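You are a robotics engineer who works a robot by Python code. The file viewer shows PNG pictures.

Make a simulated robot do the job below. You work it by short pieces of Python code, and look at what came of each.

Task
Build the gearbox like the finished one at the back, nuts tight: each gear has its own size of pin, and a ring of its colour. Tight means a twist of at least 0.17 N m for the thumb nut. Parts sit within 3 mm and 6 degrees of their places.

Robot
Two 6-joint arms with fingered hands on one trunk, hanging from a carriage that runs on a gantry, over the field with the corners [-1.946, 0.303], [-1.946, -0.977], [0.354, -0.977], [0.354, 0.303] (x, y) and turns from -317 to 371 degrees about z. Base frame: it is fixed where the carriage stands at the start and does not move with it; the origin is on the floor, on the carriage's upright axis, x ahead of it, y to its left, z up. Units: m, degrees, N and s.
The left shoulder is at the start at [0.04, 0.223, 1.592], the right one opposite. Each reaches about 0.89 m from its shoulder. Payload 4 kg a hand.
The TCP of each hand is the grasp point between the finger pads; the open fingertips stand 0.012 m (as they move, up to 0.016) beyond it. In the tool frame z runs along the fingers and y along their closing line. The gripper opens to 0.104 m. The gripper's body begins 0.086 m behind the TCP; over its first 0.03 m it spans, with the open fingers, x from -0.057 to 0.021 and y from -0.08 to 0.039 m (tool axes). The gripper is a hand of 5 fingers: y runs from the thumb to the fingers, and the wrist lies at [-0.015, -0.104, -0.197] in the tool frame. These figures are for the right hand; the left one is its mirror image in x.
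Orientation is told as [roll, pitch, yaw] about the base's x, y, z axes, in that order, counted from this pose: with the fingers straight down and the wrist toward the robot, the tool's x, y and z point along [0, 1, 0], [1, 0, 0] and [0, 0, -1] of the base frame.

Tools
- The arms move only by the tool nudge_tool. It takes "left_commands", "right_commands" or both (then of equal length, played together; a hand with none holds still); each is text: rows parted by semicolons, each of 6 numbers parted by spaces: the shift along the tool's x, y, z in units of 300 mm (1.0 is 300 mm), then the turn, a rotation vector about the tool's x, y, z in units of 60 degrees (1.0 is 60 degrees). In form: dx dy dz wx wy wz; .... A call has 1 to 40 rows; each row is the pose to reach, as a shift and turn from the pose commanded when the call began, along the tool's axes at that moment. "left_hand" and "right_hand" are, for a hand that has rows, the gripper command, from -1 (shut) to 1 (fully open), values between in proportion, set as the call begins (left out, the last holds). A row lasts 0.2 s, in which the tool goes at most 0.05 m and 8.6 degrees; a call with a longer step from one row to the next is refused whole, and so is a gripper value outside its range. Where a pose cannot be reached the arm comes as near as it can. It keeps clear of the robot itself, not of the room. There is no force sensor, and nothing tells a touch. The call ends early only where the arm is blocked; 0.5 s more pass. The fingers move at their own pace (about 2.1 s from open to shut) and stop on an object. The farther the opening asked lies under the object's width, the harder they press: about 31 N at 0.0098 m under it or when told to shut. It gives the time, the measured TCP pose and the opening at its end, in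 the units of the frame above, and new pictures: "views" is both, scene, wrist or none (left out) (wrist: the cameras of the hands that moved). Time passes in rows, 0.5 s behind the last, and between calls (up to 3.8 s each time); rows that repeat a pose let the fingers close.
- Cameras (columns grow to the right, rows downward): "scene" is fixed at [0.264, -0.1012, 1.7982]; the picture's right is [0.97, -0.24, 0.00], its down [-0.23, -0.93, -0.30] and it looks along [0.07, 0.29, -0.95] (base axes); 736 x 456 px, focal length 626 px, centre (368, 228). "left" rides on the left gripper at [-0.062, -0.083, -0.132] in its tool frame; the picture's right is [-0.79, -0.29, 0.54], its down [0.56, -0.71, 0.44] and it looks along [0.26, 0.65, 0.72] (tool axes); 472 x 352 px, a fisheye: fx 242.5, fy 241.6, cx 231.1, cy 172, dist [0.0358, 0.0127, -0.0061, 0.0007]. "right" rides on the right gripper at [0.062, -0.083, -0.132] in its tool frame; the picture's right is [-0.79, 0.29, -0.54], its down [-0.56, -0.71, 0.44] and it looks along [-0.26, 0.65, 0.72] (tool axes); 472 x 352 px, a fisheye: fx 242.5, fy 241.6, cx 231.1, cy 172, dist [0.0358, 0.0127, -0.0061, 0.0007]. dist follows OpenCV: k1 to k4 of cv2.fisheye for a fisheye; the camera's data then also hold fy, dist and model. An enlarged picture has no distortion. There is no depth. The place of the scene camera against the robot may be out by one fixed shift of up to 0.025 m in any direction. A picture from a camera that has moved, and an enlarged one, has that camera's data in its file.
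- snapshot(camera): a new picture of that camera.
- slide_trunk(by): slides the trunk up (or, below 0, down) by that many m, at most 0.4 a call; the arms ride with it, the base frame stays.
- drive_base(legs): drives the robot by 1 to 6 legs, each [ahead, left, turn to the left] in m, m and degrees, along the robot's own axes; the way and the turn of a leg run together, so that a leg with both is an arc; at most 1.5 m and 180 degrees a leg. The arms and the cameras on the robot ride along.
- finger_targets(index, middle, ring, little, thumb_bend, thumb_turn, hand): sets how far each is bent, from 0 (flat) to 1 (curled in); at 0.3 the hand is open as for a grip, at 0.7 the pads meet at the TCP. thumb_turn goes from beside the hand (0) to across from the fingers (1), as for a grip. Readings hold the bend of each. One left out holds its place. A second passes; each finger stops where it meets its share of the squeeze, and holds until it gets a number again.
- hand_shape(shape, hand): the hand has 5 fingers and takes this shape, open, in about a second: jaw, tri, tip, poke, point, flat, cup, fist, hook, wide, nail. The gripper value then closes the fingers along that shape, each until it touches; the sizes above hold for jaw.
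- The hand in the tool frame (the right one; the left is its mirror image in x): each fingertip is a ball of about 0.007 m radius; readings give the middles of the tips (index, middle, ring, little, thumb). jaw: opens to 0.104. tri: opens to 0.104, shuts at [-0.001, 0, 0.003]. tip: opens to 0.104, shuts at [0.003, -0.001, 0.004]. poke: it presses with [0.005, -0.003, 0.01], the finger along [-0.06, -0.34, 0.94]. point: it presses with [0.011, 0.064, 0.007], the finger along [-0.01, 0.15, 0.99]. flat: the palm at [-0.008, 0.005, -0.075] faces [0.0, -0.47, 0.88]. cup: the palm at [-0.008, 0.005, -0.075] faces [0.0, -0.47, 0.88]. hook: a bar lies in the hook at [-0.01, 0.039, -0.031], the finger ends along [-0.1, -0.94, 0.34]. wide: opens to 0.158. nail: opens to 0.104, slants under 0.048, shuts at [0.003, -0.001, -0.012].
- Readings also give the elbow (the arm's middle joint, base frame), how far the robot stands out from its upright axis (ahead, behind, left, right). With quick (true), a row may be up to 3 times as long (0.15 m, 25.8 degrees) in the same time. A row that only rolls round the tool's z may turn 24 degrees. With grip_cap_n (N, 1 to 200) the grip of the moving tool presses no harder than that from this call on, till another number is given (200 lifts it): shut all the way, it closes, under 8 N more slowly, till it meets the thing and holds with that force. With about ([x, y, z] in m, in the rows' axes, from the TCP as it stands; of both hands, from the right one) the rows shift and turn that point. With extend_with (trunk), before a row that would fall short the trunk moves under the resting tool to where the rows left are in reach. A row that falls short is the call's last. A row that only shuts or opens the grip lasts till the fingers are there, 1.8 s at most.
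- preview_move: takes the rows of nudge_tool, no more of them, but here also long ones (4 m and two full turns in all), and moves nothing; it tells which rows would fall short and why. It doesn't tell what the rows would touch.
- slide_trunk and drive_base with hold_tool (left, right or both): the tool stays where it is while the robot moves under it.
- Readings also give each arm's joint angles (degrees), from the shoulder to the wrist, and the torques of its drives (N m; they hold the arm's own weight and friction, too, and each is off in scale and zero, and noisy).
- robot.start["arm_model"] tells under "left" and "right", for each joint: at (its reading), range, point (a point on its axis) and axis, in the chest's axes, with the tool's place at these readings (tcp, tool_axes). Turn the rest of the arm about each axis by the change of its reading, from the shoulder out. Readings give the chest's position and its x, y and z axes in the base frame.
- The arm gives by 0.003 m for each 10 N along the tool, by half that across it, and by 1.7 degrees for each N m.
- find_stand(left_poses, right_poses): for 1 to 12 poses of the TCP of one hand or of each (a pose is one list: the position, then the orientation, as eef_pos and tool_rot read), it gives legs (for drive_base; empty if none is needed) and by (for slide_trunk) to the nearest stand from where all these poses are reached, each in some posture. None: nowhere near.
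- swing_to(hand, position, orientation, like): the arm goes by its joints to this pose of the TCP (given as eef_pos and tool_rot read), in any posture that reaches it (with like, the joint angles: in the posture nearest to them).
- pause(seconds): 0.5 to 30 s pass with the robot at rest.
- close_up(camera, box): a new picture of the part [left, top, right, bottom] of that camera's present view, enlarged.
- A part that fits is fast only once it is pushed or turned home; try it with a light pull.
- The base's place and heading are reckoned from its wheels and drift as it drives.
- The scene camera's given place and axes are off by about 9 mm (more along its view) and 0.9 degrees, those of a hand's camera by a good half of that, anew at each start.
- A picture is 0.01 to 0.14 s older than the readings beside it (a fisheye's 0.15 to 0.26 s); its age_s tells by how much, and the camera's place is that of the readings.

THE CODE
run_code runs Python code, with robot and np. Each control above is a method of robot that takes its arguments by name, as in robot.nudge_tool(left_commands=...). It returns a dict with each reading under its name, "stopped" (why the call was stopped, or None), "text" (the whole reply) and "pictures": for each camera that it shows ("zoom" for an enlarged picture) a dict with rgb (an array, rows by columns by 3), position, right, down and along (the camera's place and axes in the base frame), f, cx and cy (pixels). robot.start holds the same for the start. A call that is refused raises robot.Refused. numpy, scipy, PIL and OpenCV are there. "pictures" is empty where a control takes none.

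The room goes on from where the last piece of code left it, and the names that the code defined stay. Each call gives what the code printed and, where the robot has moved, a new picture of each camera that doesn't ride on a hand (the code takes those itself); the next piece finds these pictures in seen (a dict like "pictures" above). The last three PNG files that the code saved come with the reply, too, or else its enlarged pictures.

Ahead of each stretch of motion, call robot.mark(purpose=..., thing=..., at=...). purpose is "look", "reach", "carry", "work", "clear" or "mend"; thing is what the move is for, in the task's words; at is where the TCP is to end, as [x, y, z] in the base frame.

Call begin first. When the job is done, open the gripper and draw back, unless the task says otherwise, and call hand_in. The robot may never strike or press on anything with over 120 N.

Request:
begin()

```text
The code runs in /workdir/runs/start0.
time: 0.0
left_eef_pos: [0.3059, 0.3294, 1.0771]
left_tool_rot: [0.0, 0.0, 0.0]
left_gripper_width: 0.1035
left_shape: jaw
left_bend: [0.3, 0.3, 0.3, 0.3, 0.3, 0.98]
left_fingertips: [[-0.0114, 0.0578, 0.0034], [0.0105, 0.059, 0.0044], [0.0313, 0.0585, 0.0004], [0.0563, 0.0552, -0.0185], [0.0003, -0.0594, 0.0015]]
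left_joint angles: [-33.4, 17.9, 0.0, 123.5, 7.5, -52.5, 12.4]
left_joint torques: [0.15, 4.09, 0.0, 7.56, -1.02, 0.72, 0.04]
left_elbow: [-0.1163, 0.3272, 1.3004]
right_eef_pos: [0.6223, 0.036, 1.0467]
right_tool_rot: [0.0, 0.0, 0.0]
right_gripper_width: 0.1037
right_shape: jaw
right_bend: [0.3, 0.3, 0.3, 0.3, 0.3, 0.98]
right_fingertips: [[0.0117, 0.0576, 0.0024], [-0.0092, 0.0585, 0.0045], [-0.032, 0.0588, 0.0003], [-0.0542, 0.0556, -0.0176], [0.0003, -0.0594, 0.0021]]
right_joint angles: [32.8, -18.5, 0.0, 46.1, 153.3, 44.9, -161.8]
right_joint torques: [18.51, -5.9, 0.63, 7.72, 0.68, -0.84, 0.11]
right_elbow: [0.2412, -0.1131, 1.3356]
trunk travel left (down, up): [-0.765, 0.035]
robot x, y, heading: [-0.001, -0.0, 0.0]
stands out: [0.698, 0.182, 0.393, 0.293]
chest position: [-0.0003, -0.0017, 1.5919]
chest axes: [[1.0, 0.0, 0.0], [0.0, 1.0, 0.0], [0.0, 0.0, 1.0]]
at 0 s; pictures: scene
```

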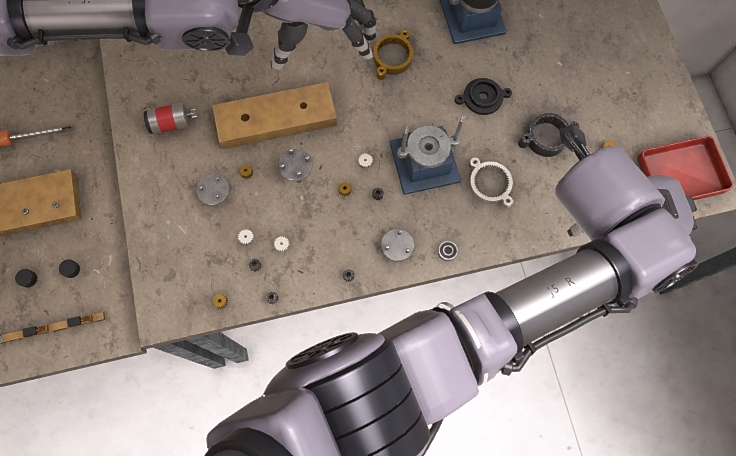

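```python
import numpy as np, cv2, json
from PIL import Image
s=robot.start
print(s.keys())
print(s['text'])
print(json.dumps(s['arm_model'],default=str))
for k,v in s['pictures'].items(): print(k,{a:b for a,b in v.items() if a!='rgb'})
def save(p,name): Image.fromarray(np.asarray(p['rgb']).astype(np.uint8)).save(name)
r=robot.close_up(camera='scene',box=[380,0,564,114]); save(r['pictures']['zoom'],'a.png'); print({a:b for a,b in r['pictures']['zoom'].items() if a!='rgb'}, r['pictures']['zoom']['rgb'].shape)
r=robot.snapshot(camera='left'); save(r['pictures']['left'],'b.png');print({a:b for a,b in r['pictures']['left'].items() if a!='rgb'})
r=robot.snapshot(camera='right'); save(r['pictures']['right'],'c.png')
```

```text
dict_keys(['stopped', 'text', 'time', 'left_eef_pos', 'left_tool_rot', 'left_gripper_width', 'left_shape', 'left_bend', 'left_fingertips', 'left_joint angles', 'left_joint torques', 'left_elbow', 'right_eef_pos', 'right_tool_rot', 'right_gripper_width', 'right_shape', 'right_bend', 'right_fingertips', 'right_joint angles', 'right_joint torques', 'right_elbow', 'trunk travel left (down, up)', 'robot x, y, heading', 'stands out', 'chest position', 'chest axes', 'pictures', 'arm_model'])
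time: 0.0
left_eef_pos: [0.3059, 0.3294, 1.0771]
left_tool_rot: [0.0, 0.0, 0.0]
left_gripper_width: 0.1035
left_shape: jaw
left_bend: [0.3, 0.3, 0.3, 0.3, 0.3, 0.98]
left_fingertips: [[-0.0114, 0.0578, 0.0034], [0.0105, 0.059, 0.0044], [0.0313, 0.0585, 0.0004], [0.0563, 0.0552, -0.0185], [0.0003, -0.0594, 0.0015]]
left_joint angles: [-33.4, 17.9, 0.0, 123.5, 7.5, -52.5, 12.4]
left_joint torques: [0.15, 4.09, 0.0, 7.56, -1.02, 0.72, 0.04]
left_elbow: [-0.1163, 0.3272, 1.3004]
right_eef_pos: [0.6223, 0.036, 1.0467]
right_tool_rot: [0.0, 0.0, 0.0]
right_gripper_width: 0.1037
right_shape: jaw
right_bend: [0.3, 0.3, 0.3, 0.3, 0.3, 0.98]
right_fingertips: [[0.0117, 0.0576, 0.0024], [-0.0092, 0.0585, 0.0045], [-0.032, 0.0588, 0.0003], [-0.0542, 0.0556, -0.0176], [0.0003, -0.0594, 0.0021]]
right_joint angles: [32.8, -18.5, 0.0, 46.1, 153.3, 44.9, -161.8]
right_joint torques: [18.51, -5.9, 0.63, 7.72, 0.68, -0.84, 0.11]
right_elbow: [0.2412, -0.1131, 1.3356]
trunk travel left (down, up): [-0.765, 0.035]
robot x, y, heading: [-0.001, -0.0, 0.0]
stands out: [0.698, 0.182, 0.393, 0.293]
chest position: [-0.0003, -0.0017, 1.5919]
chest axes: [[1.0, 0.0, 0.0], [0.0, 1.0, 0.0], [0.0, 0.0, 1.0]]
{"left": {"at": [-33.37, 17.88, 0.0, 123.48, 7.45, -52.46, 12.35], "range": [[-66.0, 170.0], [-23.0, 147.0], [0.0, 0.0], [2.0, 144.0], [-164.0, 164.0], [-115.0, 115.0], [-172.0, 172.0]], "point": [[0.04, 0.1523, 0.0], [0.04, 0.223, 0.0], [-0.014, 0.2547, -0.082], [-0.1148, 0.3287, -0.2901], [-0.0167, 0.3197, -0.3214], [0.2009, 0.3452, -0.3176], [0.234, 0.3452, -0.3615]], "axis": [[0.0, -1.0, 0.0], [0.8352, 0.0, -0.55], [0.0, 0.0, 0.0], [-0.1689, -0.9517, -0.2565], [-0.9853, 0.1694, 0.0203], [-0.1706, -0.9769, -0.129], [-0.6019, -0.0003, 0.7985]], "slides": [false, false, false, false, false, false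, false], "tcp": [0.3054, 0.3303, -0.5148], "tool_axes": [[-0.0003, 1.0, 0.0002], [1.0, 0.0003, 0.0001], [0.0001, 0.0002, -1.0]]}, "right": {"at": [32.81, -18.55, 0.0, 46.13, 153.3, 44.92, -161.81], "range": [[-66.0, 170.0], [-23.0, 147.0], [0.0, 0.0], [2.0, 144.0], [-164.0, 164.0], [-115.0, 115.0], [-172.0, 172.0]], "point": [[0.04, -0.1524, 0.0], [0.04, -0.223, 0.0], [0.093, -0.1902, -0.0822], [0.2422, -0.1135, -0.2578], [0.3309, -0.0848, -0.3025], [0.5173, 0.0209, -0.3482], [0.5504, 0.0209, -0.3921]], "axis": [[0.0, -1.0, 0.0], [-0.8405, 0.0, -0.5419], [0.0, 0.0, 0.0], [0.1724, -0.9481, -0.2673], [0.9619, 0.2204, -0.1615], [-0.2493, 0.95, -0.188], [0.602, -0.0001, -0.7985]], "slides": [false, false, false, false, false, false, false], "tcp": [0.6218, 0.0359, -0.5454], "tool_axes": [[0.0001, 1.0, 0.0], [1.0, -0.0001, 0.0002], [0.0002, 0.0, -1.0]]}}
scene {'position': array([ 0.264 , -0.1012,  1.7982]), 'right': array([ 0.9707, -0.2404,  0.    ]), 'down': array([-0.2292, -0.9253, -0.3021]), 'along': array([ 0.0726,  0.2933, -0.9533]), 'f': 626.4, 'cx': 368.0, 'cy': 228.0, 'age_s': 0.041}
right {'position': array([0.5398, 0.0977, 1.179 ]), 'right': array([ 0.2876, -0.7892,  0.5426]), 'down': array([-0.7058, -0.5576, -0.4369]), 'along': array([ 0.6475, -0.2573, -0.7174]), 'f': 242.5, 'cx': 231.1, 'cy': 172.0, 'fy': 241.6, 'dist': array([ 0.0358,  0.0127, -0.0061,  0.0007]), 'model': 'fisheye', 'age_s': 0.218}
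left {'position': array([0.2216, 0.268 , 1.2079]), 'right': array([-0.2882, -0.7887, -0.543 ]), 'down': array([-0.7073,  0.5576, -0.4345]), 'along': array([ 0.6455,  0.2589, -0.7186]), 'f': 242.5, 'cx': 231.1, 'cy': 172.0, 'fy': 241.6, 'dist': array([ 0.0358,  0.0127, -0.0061,  0.0007]), 'model': 'fisheye', 'age_s': 0.201}
{'position': array([ 0.264 , -0.1012,  1.7982]), 'right': array([ 0.9707, -0.2404,  0.    ]), 'down': array([-0.2292, -0.9253, -0.3021]), 'along': array([ 0.0726,  0.2933, -0.9533]), 'f': 2505.7, 'cx': -48.0, 'cy': 912.0, 'age_s': 0.041} (456, 736, 3)
{'position': array([0.2216, 0.268 , 1.2079]), 'right': array([-0.2882, -0.7887, -0.543 ]), 'down': array([-0.7073,  0.5576, -0.4345]), 'along': array([ 0.6455,  0.2589, -0.7186]), 'f': 242.5, 'cx': 231.1, 'cy': 172.0, 'fy': 241.6, 'dist': array([ 0.0358,  0.0127, -0.0061,  0.0007]), 'model': 'fisheye', 'age_s': 0.201}
at 0 s; pictures: a.png, b.png, c.png
```

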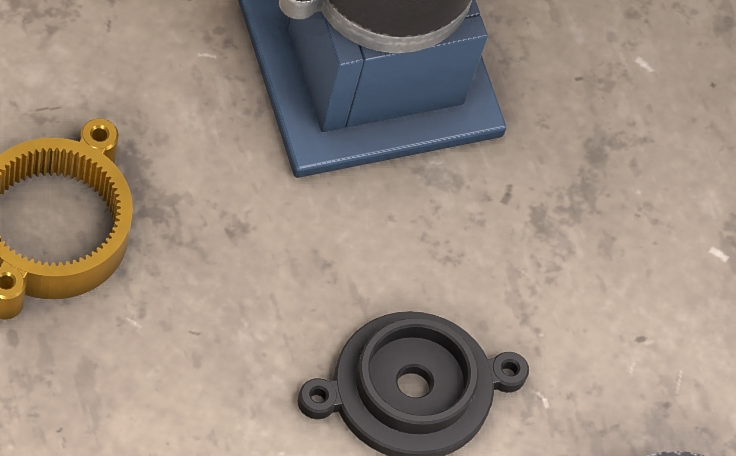

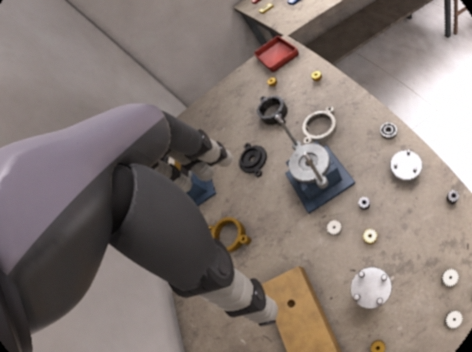

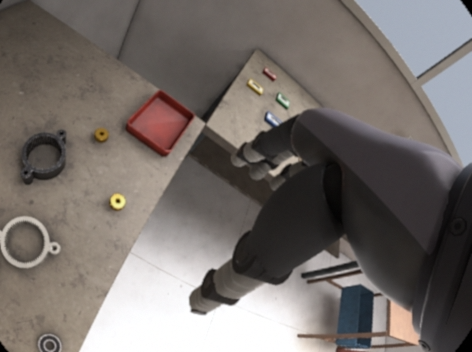

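```python
def zoom(cam,box,name=None):
    r=robot.close_up(camera=cam,box=[int(b) for b in box]); p=r['pictures']['zoom']
    if name: save(p,name)
    return p
Z={}
Z['a']=zoom('scene',[380,100,526,214],'a.png')
Z['b']=zoom('scene',[180,130,400,266],'b.png')
Z['c']=zoom('scene',[190,200,470,320],'c.png')
```

```text
at 0 s; pictures: a.png, b.png, c.png
```

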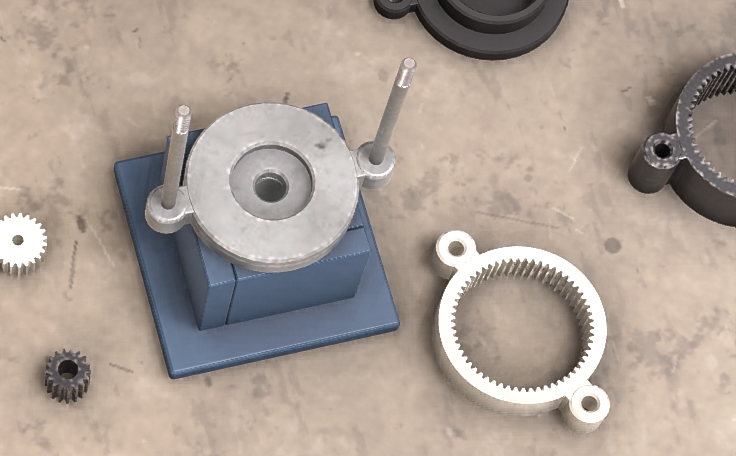

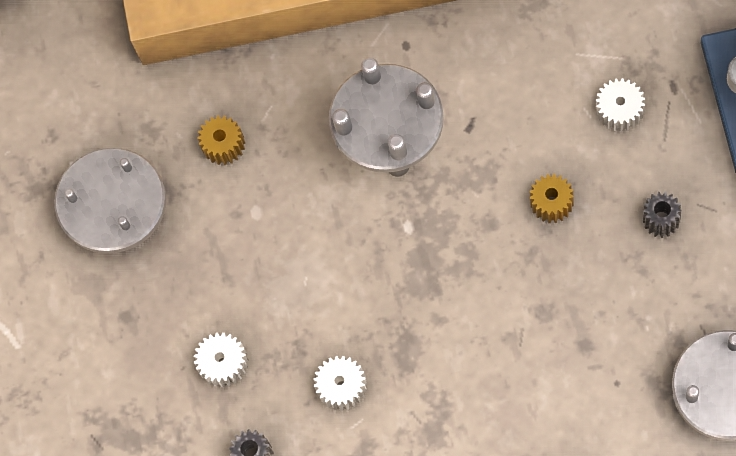

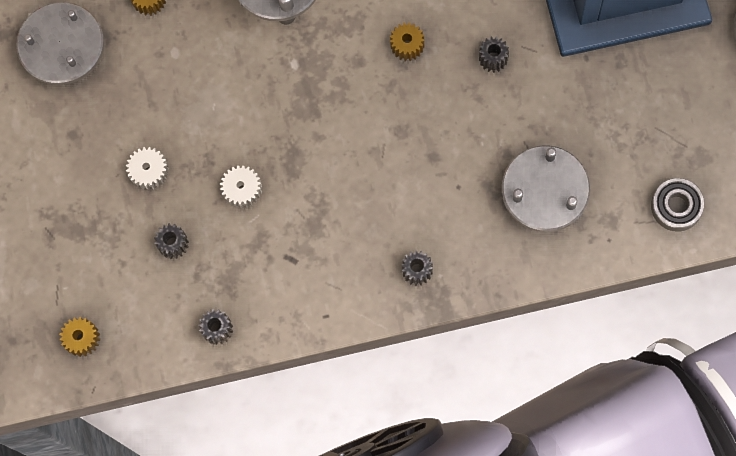

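```python
Z['d']=zoom('scene',[125,70,345,206],'a.png')
Z['e']=zoom('scene',[500,90,736,236],'b.png')
Z['f']=zoom('left',[140,110,280,260],'c.png')
```

```text
at 0 s; pictures: a.png, b.png, c.png
```

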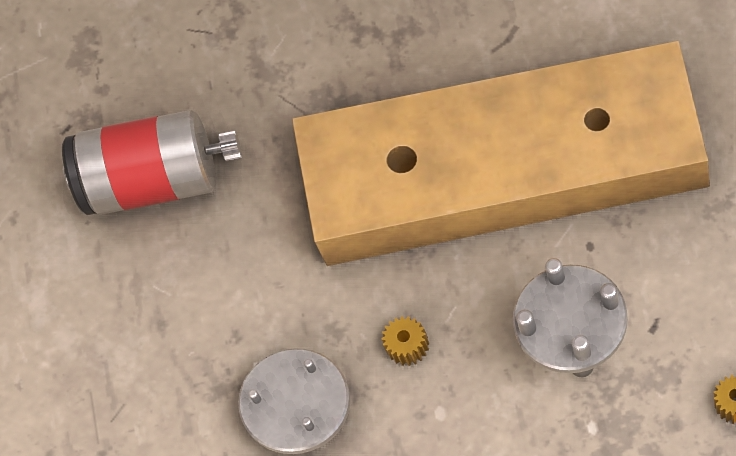

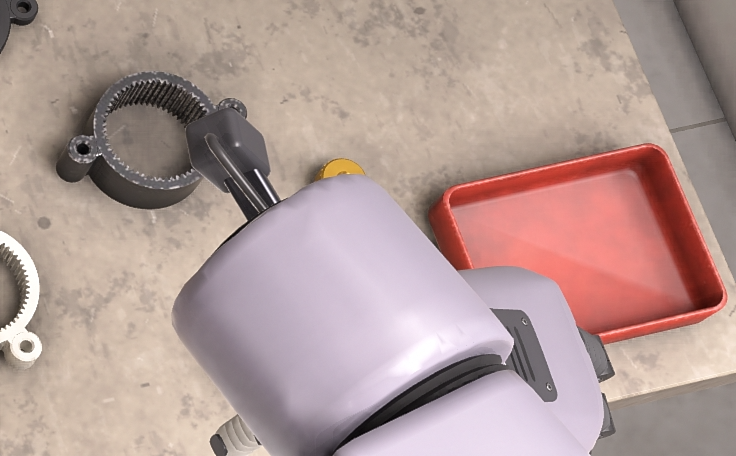

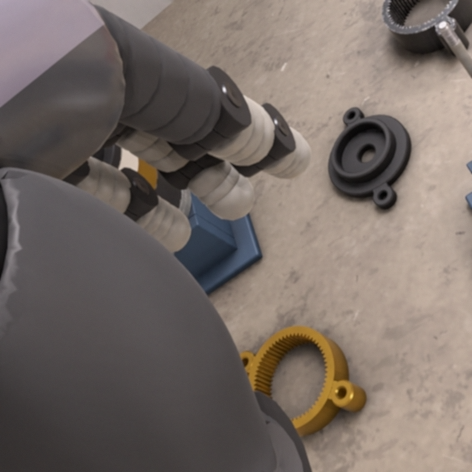

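```python
from scipy.spatial.transform import Rotation as Rot
from scipy.optimize import least_squares
np.set_printoptions(precision=4,suppress=True,linewidth=160)
def camR(p):
    R=np.array([p['right'],p['down'],p['along']],float).T
    u,_,v=np.linalg.svd(R); return u@v
def ray_c(p,uv):
    uv=np.atleast_2d(np.array(uv,float))
    x=(uv[:,0]-p['cx'])/p['f']; y=(uv[:,1]-p['cy'])/p.get('fy',p['f'])
    if p.get('model')=='fisheye':
        td=np.hypot(x,y); k=p['dist']; t=td.copy()
        for _ in range(20):
            t=t-(t*(1+k[0]*t**2+k[1]*t**4+k[2]*t**6+k[3]*t**8)-td)/(1+3*k[0]*t**2+5*k[1]*t**4+7*k[2]*t**6+9*k[3]*t**8)
        sc=np.sin(t)/np.maximum(td,1e-9)
        d=np.stack([x*sc,y*sc,np.cos(t)],1)
    else:
        d=np.stack([x,y,np.ones_like(x)],1); d/=np.linalg.norm(d,axis=1)[:,None]
    return d
def ray(p,uv): return ray_c(p,uv)@camR(p).T
def proj_c(p,X):
    X=np.atleast_2d(X)
    if p.get('model')=='fisheye':
        r=np.hypot(X[:,0],X[:,1]); t=np.arctan2(r,X[:,2]); k=p['dist']
        td=t*(1+k[0]*t**2+k[1]*t**4+k[2]*t**6+k[3]*t**8); sc=td/np.maximum(r,1e-12)
        return np.stack([X[:,0]*sc*p['f']+p['cx'],X[:,1]*sc*p['fy']+p['cy']],1)
    return np.stack([X[:,0]/X[:,2]*p['f']+p['cx'],X[:,1]/X[:,2]*p.get('fy',p['f'])+p['cy']],1)
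def proj(p,X): return proj_c(p,(np.atleast_2d(X)-np.array(p['position']))@camR(p))
def onz(p,uv,z):
    d=ray(p,uv); o=np.array(p['position']); return (o+d*((z-o[2])/d[:,2])[:,None]).squeeze()
def tri(obs):
    A=np.zeros((3,3));b=np.zeros(3);L=[]
    for p,uv in obs:
        d=ray(p,uv)[0];o=np.array(p['position']);M=np.eye(3)-np.outer(d,d);A+=M;b+=M@o;L.append((M,o))
    X=np.linalg.solve(A,b); return X,np.array([np.linalg.norm(M@(X-o)) for M,o in L])
S0=s['pictures']['scene'];L0=s['pictures']['left'];R0=s['pictures']['right']
for n,a,b in [('white1',(365,159),(334,227)),('yel',(345,188),(370,235)),('blk',(378,192),(364,202)),('bearing',(448,250),(388,129)),('white2',(282,243),(450,277)),('white3',(246,236),(454,319)),('cover',(483,95),(253,157)),('base',(433,137),(309,159))]:
    print(n,*tri([(S0,a),(L0,b)]))
print('nut1',*tri([(L0,(272,81)),(R0,(101,134))]))
print('nut2',*tri([(L0,(316,75)),(R0,(118,201))]))
print('bear',*tri([(L0,(388,129)),(R0,(50,346))]))
print({a:b for a,b in Z['f'].items() if a!='rgb'})
```

```text
white1 [0.3431 0.2869 0.8749] [0.0166 0.0166]
yel [0.3021 0.2479 0.8825] [0.0133 0.0133]
blk [0.3504 0.2306 0.8708] [0.0154 0.0154]
bearing [0.4366 0.118  0.8476] [0.0148 0.0148]
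white2 [0.1952 0.1885 0.8848] [0.0059 0.0059]
white3 [0.1489 0.2099 0.8928] [0.0022 0.0022]
cover [0.5788 0.3638 0.8288] [0.0205 0.0205]
base [0.4465 0.2718 0.9099] [0.0254 0.0254]
nut1 [0.7622 0.2087 0.8154] [0.0053 0.0053]
nut2 [0.6819 0.1167 0.8108] [0.0051 0.0051]
bear [0.448  0.0983 0.804 ] [0.0045 0.0045]
{'position': array([0.2216, 0.268 , 1.2079]), 'right': array([-0.2882, -0.7887, -0.543 ]), 'down': array([-0.7073,  0.5576, -0.4345]), 'along': array([ 0.6455,  0.2589, -0.7186]), 'f': 704.3, 'cx': 305.1, 'cy': 192.6, 'age_s': 0.201}
at 0 s; pictures: none, as the robot has not moved
```

```python
import time, pickle
def zc(cam,u,v,w=122,h=76):
    return zoom(cam,[round(u-w/2),round(v-h/2),round(u-w/2)+w,round(v-h/2)+h])
t=time.time()
parts={'c4':(295,166),'c3s':(213,190),'c3m':(398,245),'bear':(448,251),'base':(430,145),'motor':(170,118)}
ims=[]
for k,(u,v) in parts.items():
    Z[k]=zc('scene',u,v,74,74) ; print(k,Z[k]['rgb'].shape,Z[k]['f'])
print(time.time()-t)
def grid(ims,nc,name,sz=None):
    ims=[np.asarray(i).astype(np.uint8) for i in ims]
    if sz: ims=[cv2.resize(i,sz,interpolation=cv2.INTER_CUBIC) for i in ims]
    h=max(i.shape[0] for i in ims);w=max(i.shape[1] for i in ims)
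    nr=(len(ims)+nc-1)//nc; G=np.zeros((nr*h,nc*w,3),np.uint8)
    for j,i in enumerate(ims): G[j//nc*h:j//nc*h+i.shape[0],j%nc*w:j%nc*w+i.shape[1]]=i
    Image.fromarray(G).save(name)
grid([Z[k]['rgb'] for k in parts],3,'a.png')
```

```text
c4 (456, 736, 3) 3860.1
c3s (456, 736, 3) 3860.1
c3m (456, 736, 3) 3860.1
bear (456, 736, 3) 3860.1
base (456, 736, 3) 3860.1
motor (456, 736, 3) 3860.1
3.7897932529449463
at 0 s; pictures: none, as the robot has not moved
```

View /workdir/runs/start0/a.png

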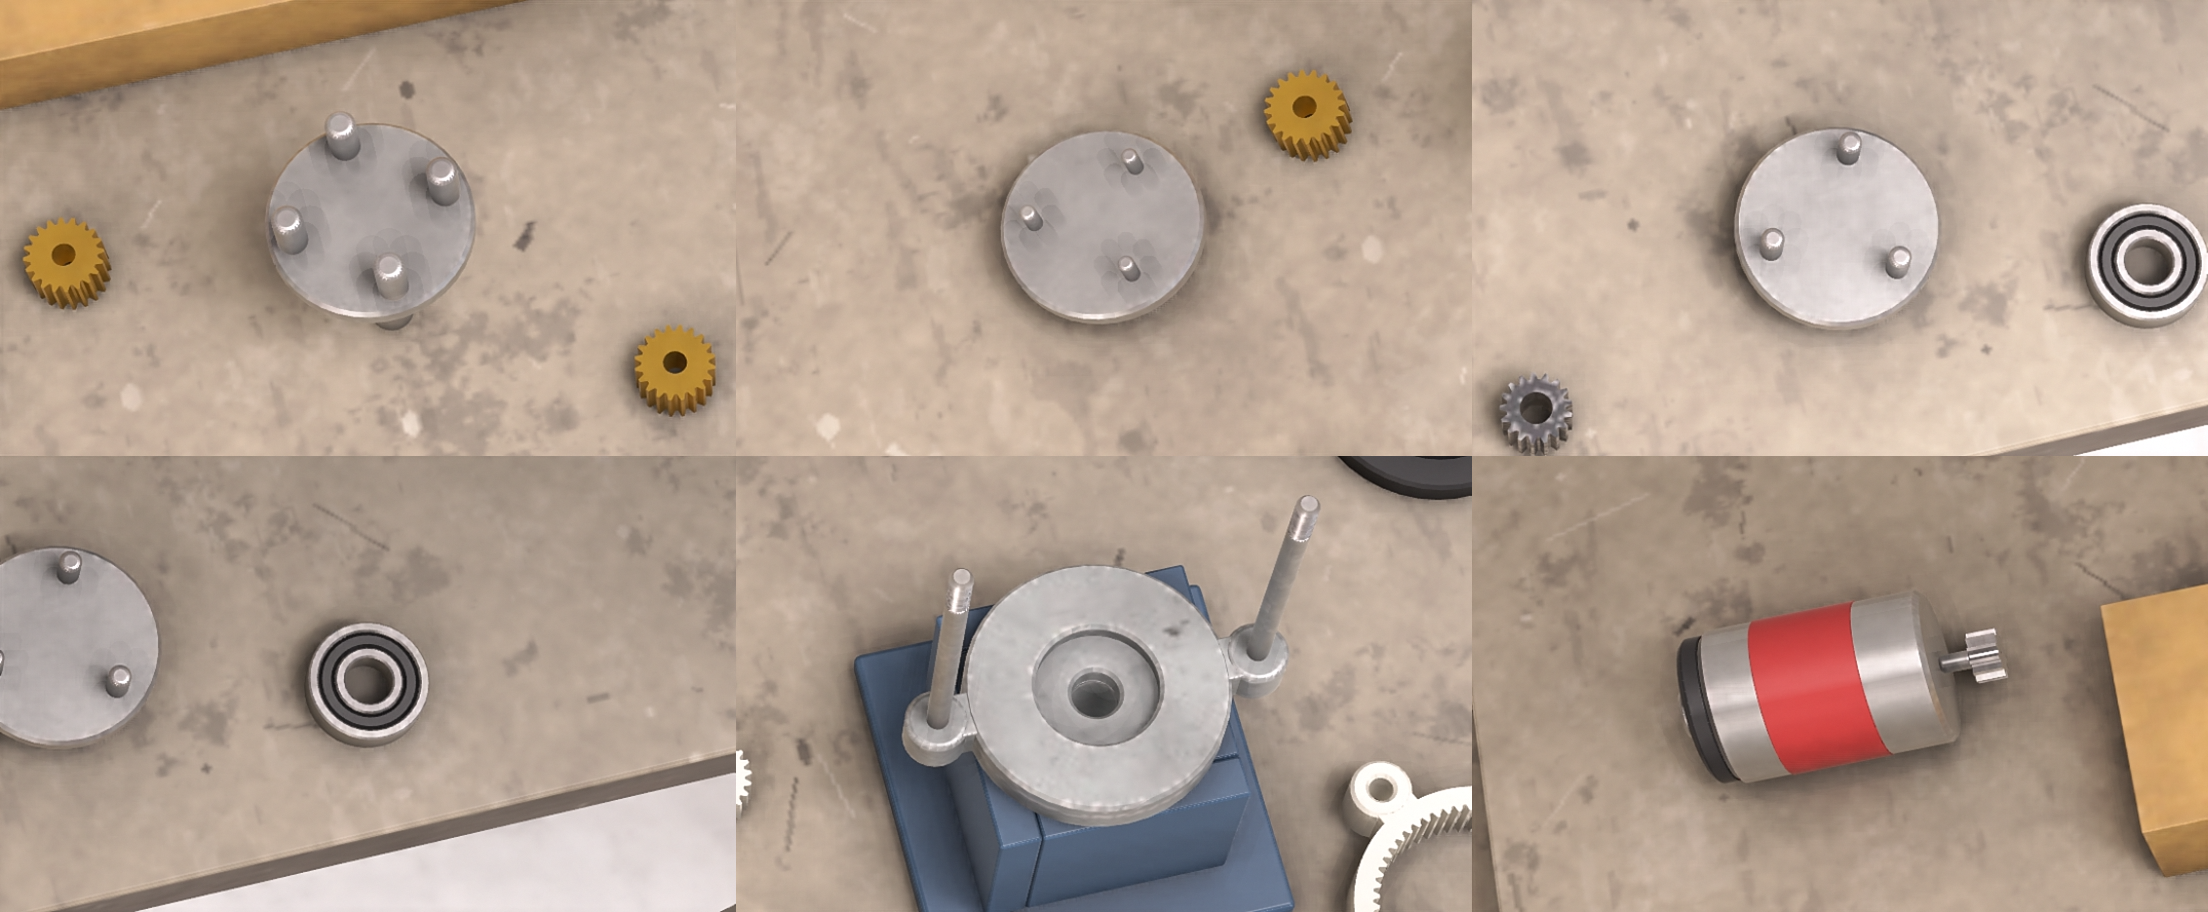

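```python
def mosaic_scene(box=(0,0,736,456),k=6):
    w,h=736//k,456//k   # 122,76
    f=626.4*k
    W=int((box[2]-box[0])*k);H=int((box[3]-box[1])*k)
    out=dict(f=f,cx=(368-box[0])*k,cy=(228-box[1])*k)
    acc=np.zeros((H,W,3),np.float32);wt=np.zeros((H,W),np.float32)
    xs=np.linspace(box[0],box[2]-w,int(np.ceil((box[2]-box[0]-w)/(w-8)))+1).round().astype(int)
    ys=np.linspace(box[1],box[3]-h,int(np.ceil((box[3]-box[1]-h)/(h-8)))+1).round().astype(int)
    tiles=[]
    for y in ys:
        for x in xs:
            p=zoom('scene',[x,y,x+w,y+h]); tiles.append(p)
    return stitch(tiles,out,W,H)
def stitch(tiles,out,W,H):
    acc=np.zeros((H,W,3),np.float32);wt=np.zeros((H,W),np.float32)
    for p in tiles:
        a=out['f']/p['f']; im=np.asarray(p['rgb']).astype(np.float32); h,w=im.shape[:2]
        # pixel centre convention: continuous coords = index+0.5
        M=np.array([[a,0,(0.5-p['cx'])*a+out['cx']-0.5],[0,a,(0.5-p['cy'])*a+out['cy']-0.5]])
        yy,xx=np.mgrid[:h,:w]; ww=np.minimum(np.minimum(xx+1,w-xx),np.minimum(yy+1,h-yy)).astype(np.float32).clip(0,40)
        I=cv2.warpAffine(im,M,(W,H),flags=cv2.INTER_LINEAR,borderMode=cv2.BORDER_REPLICATE);Wt=cv2.warpAffine(ww,M,(W,H))
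        acc+=I*Wt[...,None];wt+=Wt
    o=dict(out); o['rgb']=(acc/np.maximum(wt,1e-6)[...,None]).clip(0,255).astype(np.uint8)
    for k in ['position','right','down','along']: o[k]=np.array(tiles[0][k])
    return o
t=time.time()
SM0=mosaic_scene((0,0,736,380)); print(time.time()-t)
save(SM0,'SM0.png')
for b in ([300,100,379,159],[390,250,469,309],[200,140,279,199],[0,0,472,352],[236,0,472,176]):
    p=zoom('left',b); print(b,p['rgb'].shape,{a:v for a,v in p.items() if a!='rgb'})
```

```text
36.27455449104309
[300, 100, 379, 159] (472, 472, 3) {'position': array([0.2216, 0.268 , 1.2079]), 'right': array([-0.2882, -0.7887, -0.543 ]), 'down': array([-0.7073,  0.5576, -0.4345]), 'along': array([ 0.6455,  0.2589, -0.7186]), 'f': 1134.6, 'cx': -330.7, 'cy': 463.0, 'age_s': 0.201}
[390, 250, 469, 309] (472, 472, 3) {'position': array([0.2216, 0.268 , 1.2079]), 'right': array([-0.2882, -0.7887, -0.543 ]), 'down': array([-0.7073,  0.5576, -0.4345]), 'along': array([ 0.6455,  0.2589, -0.7186]), 'f': 565.2, 'cx': -441.0, 'cy': -136.6, 'age_s': 0.201}
[200, 140, 279, 199] (472, 472, 3) {'position': array([0.2216, 0.268 , 1.2079]), 'right': array([-0.2882, -0.7887, -0.543 ]), 'down': array([-0.7073,  0.5576, -0.4345]), 'along': array([ 0.6455,  0.2589, -0.7186]), 'f': 1428.4, 'cx': 184.6, 'cy': 250.9, 'age_s': 0.201}
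[0, 0, 472, 352] (472, 472, 3) {'position': array([0.2216, 0.268 , 1.2079]), 'right': array([-0.2882, -0.7887, -0.543 ]), 'down': array([-0.7073,  0.5576, -0.4345]), 'along': array([ 0.6455,  0.2589, -0.7186]), 'f': 110.1, 'cx': 235.8, 'cy': 235.8, 'age_s': 0.201}
[236, 0, 472, 176] (472, 472, 3) {'position': array([0.2216, 0.268 , 1.2079]), 'right': array([-0.2882, -0.7887, -0.543 ]), 'down': array([-0.7073,  0.5576, -0.4345]), 'along': array([ 0.6455,  0.2589, -0.7186]), 'f': 217.7, 'cx': 4.9, 'cy': 466.6, 'age_s': 0.201}
at 0 s; pictures: 061_zoom.png, 062_zoom.png, 063_zoom.png
```

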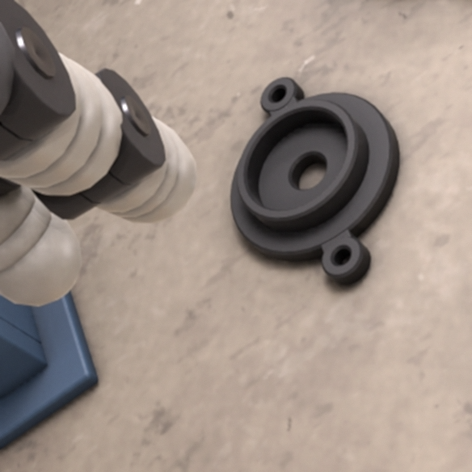

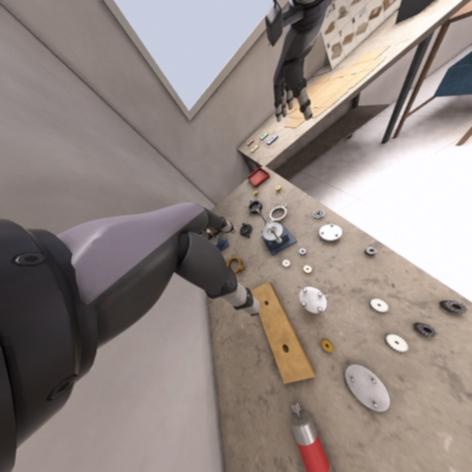

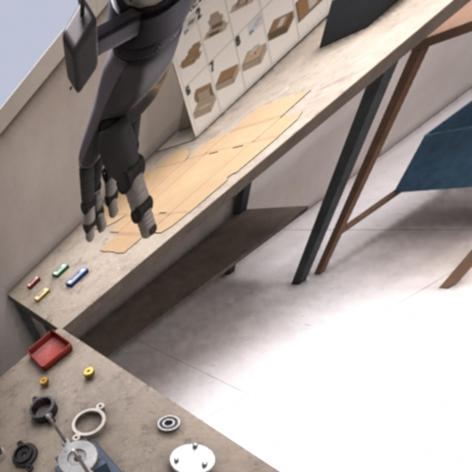

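View /workdir/runs/start0/SM0.png

```text
read_image /workdir/runs/start0/SM0.png failed: ret.returncode=1, ret.stderr=b'convert: the picture is 4416x2280 pixels; each side may be at most 4096\n'
```

```python
Image.fromarray(SM0['rgb'][:2000,600:4200]).resize((1800,1000),Image.LANCZOS).save('SM0s.png')
import os; print(sorted(os.listdir('.'))[:10], len(os.listdir('.')))
```

```text
['.link', '.mark', '.new', '.shown', 'SM0.png', 'SM0s.png', 'a.png', 'b.png', 'c.png', 'now.json'] 12
at 0 s; pictures: SM0s.png
```

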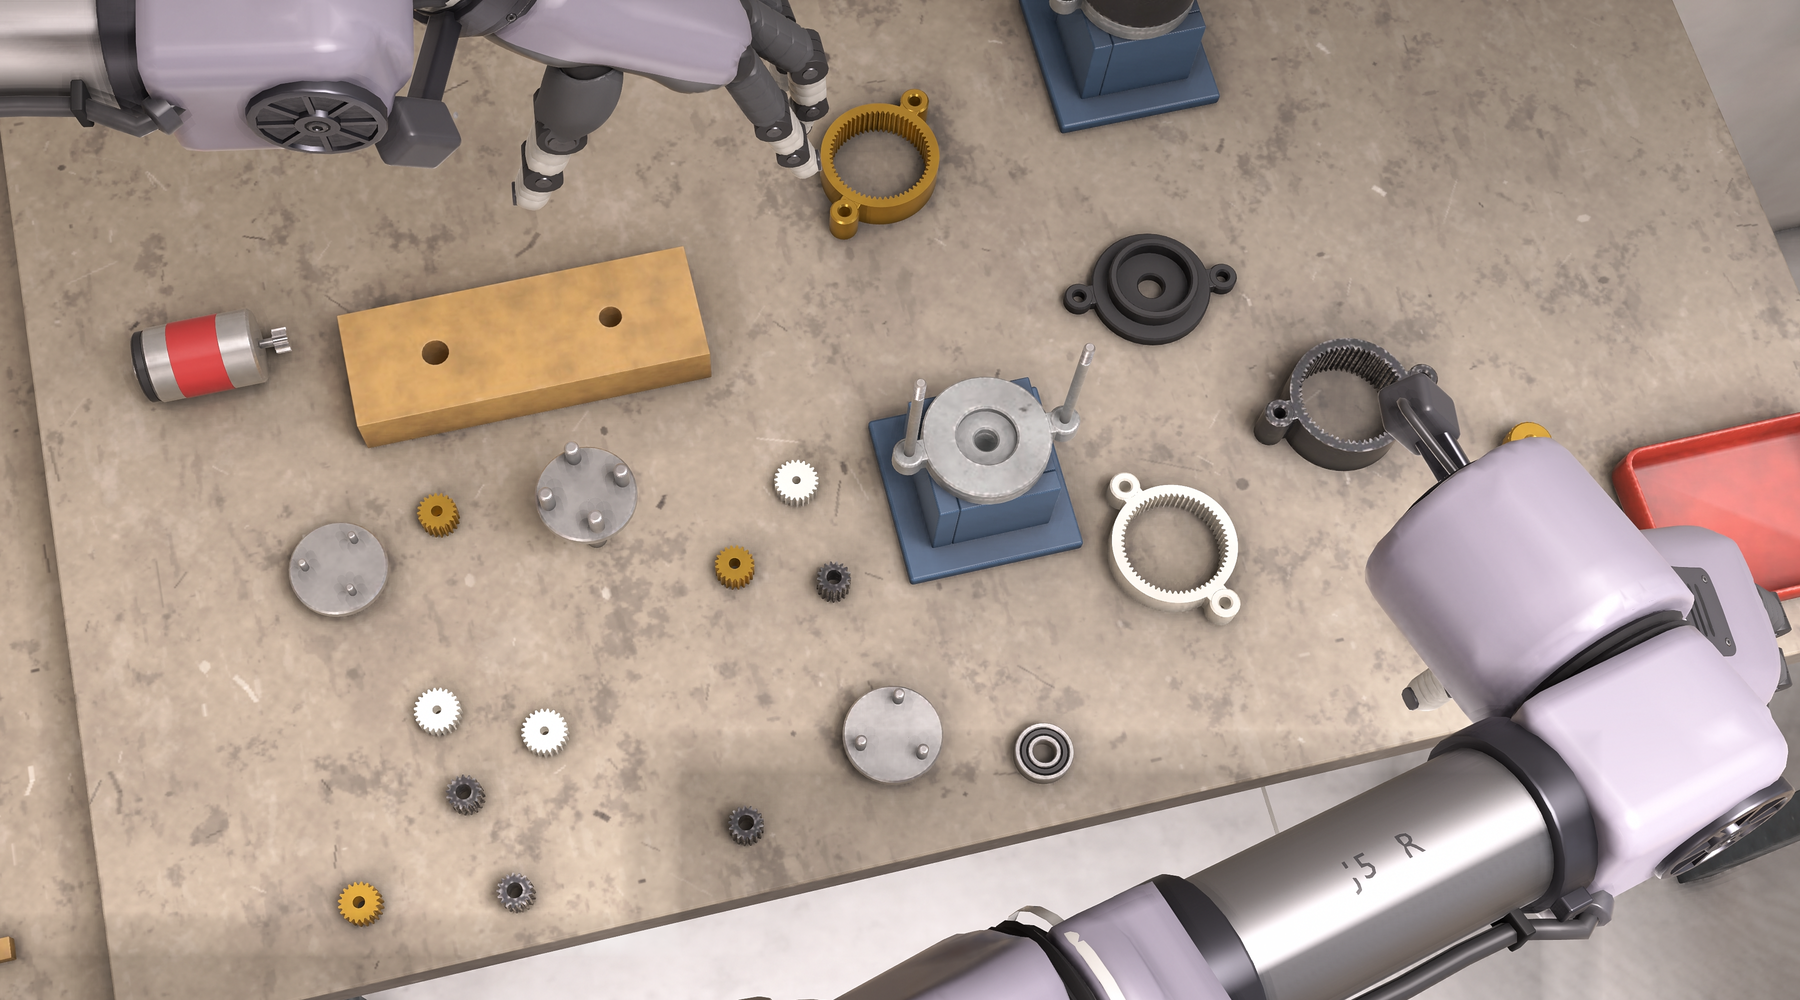

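```python
R_DOWN=np.array([[0,1,0],[1,0,0],[0,0,-1.]]).T
def rpy2R(rpy): return Rot.from_euler('xyz',rpy,degrees=True).as_matrix()@R_DOWN
def R2rpy(R): return Rot.from_matrix(R@R_DOWN.T).as_euler('xyz',degrees=True)
def tool(st,h): return np.array(st[h+'_eef_pos'],float),rpy2R(st[h+'_tool_rot'])
for h,p in (('left',L0),('right',R0)):
    t,R=tool(s,h); print(h,R.T@(p['position']-t),'\n',(R.T@camR(p)).T)
def hand_tiles(cam,boxes):
    return [zoom(cam,b) for b in boxes]
def ortho(p,x0,x1,y0,y1,z,res):
    xs=np.arange(x0,x1,res)+res/2; ys=np.arange(y1,y0,-res)-res/2
    X,Y=np.meshgrid(xs,ys); P=np.stack([X.ravel(),Y.ravel(),np.full(X.size,z)],1)
    Pc=(P-np.array(p['position']))@camR(p)
    uv=proj_c(p,Pc)-0.5; uv[Pc[:,2]<=0.01]=-1e4
    mx=uv[:,0].reshape(X.shape).astype(np.float32);my=uv[:,1].reshape(X.shape).astype(np.float32)
    im=np.asarray(p['rgb']).astype(np.uint8)
    I=cv2.remap(im,mx,my,cv2.INTER_CUBIC); h,w=im.shape[:2]
    m=np.minimum(np.minimum(mx,w-1-mx),np.minimum(my,h-1-my)).clip(0,30)
    return I,m
def ortho_multi(ps,*a):
    acc=0;wt=0
    for p in ps:
        I,m=ortho(p,*a); acc=acc+I.astype(np.float32)*m[...,None]; wt=wt+m
    return (acc/np.maximum(wt,1e-6)[...,None]).astype(np.uint8),wt
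LT0=hand_tiles('left',[[x,y,x+90,y+90] for x in (222,302,382) for y in (30,107,185,262)])
RT0=hand_tiles('right',[[x,y,x+90,y+90] for x in (0,80) for y in (30,107,185,262)])
A=(0.0,0.95,0.0,0.55,0.81,0.001)
grid([ortho_multi([SM0],*A)[0],ortho_multi(LT0,*A)[0],ortho_multi(RT0,*A)[0]],2,'o1.png')
```

```text
left [-0.0614 -0.0843 -0.1308] 
 [[-0.7887 -0.2882  0.543 ]
 [ 0.5576 -0.7073  0.4345]
 [ 0.2589  0.6455  0.7186]]
right [ 0.0617 -0.0825 -0.1323] 
 [[-0.7892  0.2876 -0.5426]
 [-0.5576 -0.7058  0.4369]
 [-0.2573  0.6474  0.7174]]
at 0 s; pictures: o1.png
```

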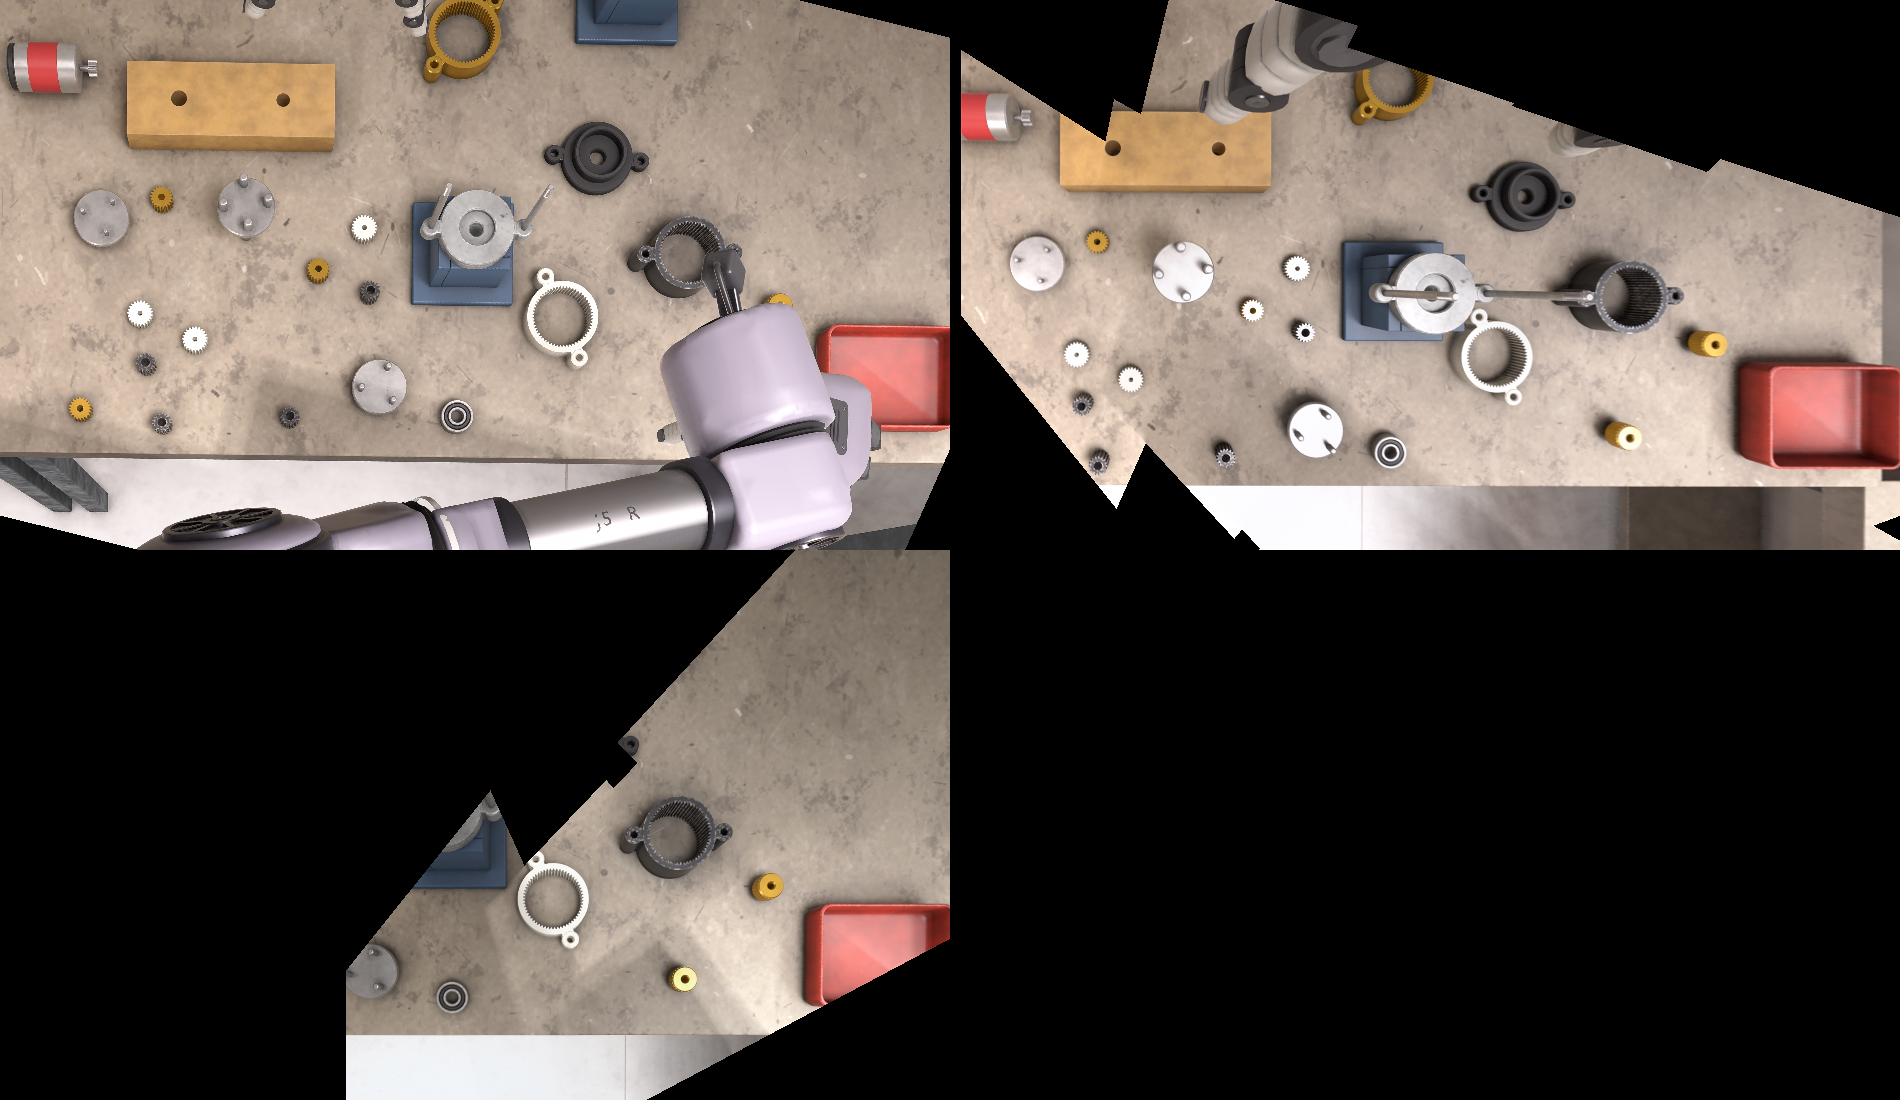

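```python
AM=s['arm_model']
JI=[0,1,3,4,5,6]
def fk(h,q):
    m=AM[h]; R=np.eye(3); t=np.zeros(3); pts=[];axs=[]
    for k,i in enumerate(JI):
        a=np.array(m['axis'][i]);a=a/np.linalg.norm(a); p=np.array(m['point'][i])
        pts.append(R@p+t);axs.append(R@a)
        Ri=Rot.from_rotvec(a*np.radians(q[k]-m['at'][i])).as_matrix()
        t=t+R@(p-Ri@p); R=R@Ri
    return R@np.array(m['tcp'])+t, R@np.array(m['tool_axes']).T, np.array(pts), np.array(axs)
def lims(h): return np.array([AM[h]['range'][i] for i in JI])
def ik(h,p,R,q0,it=40):
    q=np.array(q0,float);L=lims(h)
    for _ in range(it):
        t,Rt,pts,axs=fk(h,q)
        e=np.r_[p-t,0.2*Rot.from_matrix(R@Rt.T).as_rotvec()]
        if np.linalg.norm(e)<1e-4: break
        J=np.vstack([np.cross(axs,t-pts).T,0.2*axs.T])
        dq=np.degrees(np.linalg.solve(J.T@J+1e-5*np.eye(6),J.T@e)); dq*=min(1,20/np.abs(dq).max())
        q=np.clip(q+dq,L[:,0],L[:,1])
    return q,np.linalg.norm(e)
def Rz(a): return Rot.from_euler('z',a,degrees=True).as_matrix()
def Rx(a): return Rot.from_euler('x',a,degrees=True).as_matrix()
def Ry(a): return Rot.from_euler('y',a,degrees=True).as_matrix()
def ikw(h,p,R,stand,q0):
    c=np.array([stand[0],stand[1],stand[3]]);Rc=Rz(stand[2])
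    return ik(h,Rc.T@(np.array(p)-c),Rc.T@R,q0)
def getq(st,h): return np.array(st[h+'_joint angles'])[JI]
QL,QR=getq(s,'left'),getq(s,'right')
def yawrange(h,p,stand,q0,y0=None,step=10):
    y0=stand[2] if y0 is None else y0
    q,e=ikw(h,p,rpy2R([0,0,y0]),stand,q0)
    if e>1e-3: return None
    out=[]
    for sg in(-1,1):
        qq=q;y=y0
        while abs(y-y0)<270:
            q2,e=ikw(h,p,rpy2R([0,0,y+sg*step]),stand,qq)
            if e>1e-3 or np.abs(q2-qq).max()>60: break
            qq=q2;y+=sg*step
        out.append(y)
    return out,q.round()
QRm=QL*np.array([1,1,1,-1,1,-1])
for stand in [(0.35,-0.2,90,1.59),(0.35,-0.2,90,1.45),(0.35,-0.3,90,1.45),(0.35,-0.3,90,1.35),(0.35,-0.3,90,1.25)]:
    print(stand)
    for h,q0,nm in (('left',QL,'L'),('right',QRm,'Rm'),('right',QR,'R')):
        for p in ([0.44,0.26,0.92],[0.08,0.11,0.82] if h=='left' else [0.76,0.21,0.82]):
            print('  ',nm,p,yawrange(h,p,stand,q0))
```

```text
(0.35, -0.2, 90, 1.59)
   L [0.44, 0.26, 0.92] None
   L [0.08, 0.11, 0.82] ([-10, 90], array([-12.,  -0.,  60.,  -0., -11.,   0.]))
   Rm [0.44, 0.26, 0.92] ([40, 190], array([  2., -20.,  60., -36., -28.,  21.]))
   Rm [0.76, 0.21, 0.82] ([80, 90], array([ 14.,  15.,  32.,  61., -16., -53.]))
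   R [0.44, 0.26, 0.92] None
   R [0.76, 0.21, 0.82] None
(0.35, -0.2, 90, 1.45)
   L [0.44, 0.26, 0.92] None
   L [0.08, 0.11, 0.82] ([-70, 260], array([-26.,  -0., 101.,  -0., -38.,  -0.]))
   Rm [0.44, 0.26, 0.92] None
   Rm [0.76, 0.21, 0.82] ([-80, 200], array([ -9.,  20.,  84.,  23., -38.,  -3.]))
   R [0.44, 0.26, 0.92] None
   R [0.76, 0.21, 0.82] None
(0.35, -0.3, 90, 1.45)
   L [0.44, 0.26, 0.92] None
   L [0.08, 0.11, 0.82] ([-80, 250], array([-10.,  -0.,  89.,  -0., -42.,  -0.]))
   Rm [0.44, 0.26, 0.92] ([90, 200], array([ 14., -23.,  73., -27., -52.,   8.]))
   Rm [0.76, 0.21, 0.82] ([-10, 140], array([ 10.,  16.,  65.,  23., -39., -11.]))
   R [0.44, 0.26, 0.92] None
   R [0.76, 0.21, 0.82] None
(0.35, -0.3, 90, 1.35)
   L [0.44, 0.26, 0.92] None
   L [0.08, 0.11, 0.82] ([-20, 220], array([-12.,  -0., 110.,  -0., -60.,  -0.]))
   Rm [0.44, 0.26, 0.92] None
   Rm [0.76, 0.21, 0.82] ([-60, 180], array([  5.,  21.,  88.,  22., -56.,  -1.]))
   R [0.44, 0.26, 0.92] None
   R [0.76, 0.21, 0.82] None
(0.35, -0.3, 90, 1.25)
   L [0.44, 0.26, 0.92] None
   L [0.08, 0.11, 0.82] ([-10, 200], array([ -9.,  -0., 126.,  -0., -80.,  -0.]))
   Rm [0.44, 0.26, 0.92] None
   Rm [0.76, 0.21, 0.82] ([-30, 190], array([  5.,  28., 103.,  25., -70.,   7.]))
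   R [0.44, 0.26, 0.92] None
   R [0.76, 0.21, 0.82] None
at 0 s; pictures: none, as the robot has not moved
```

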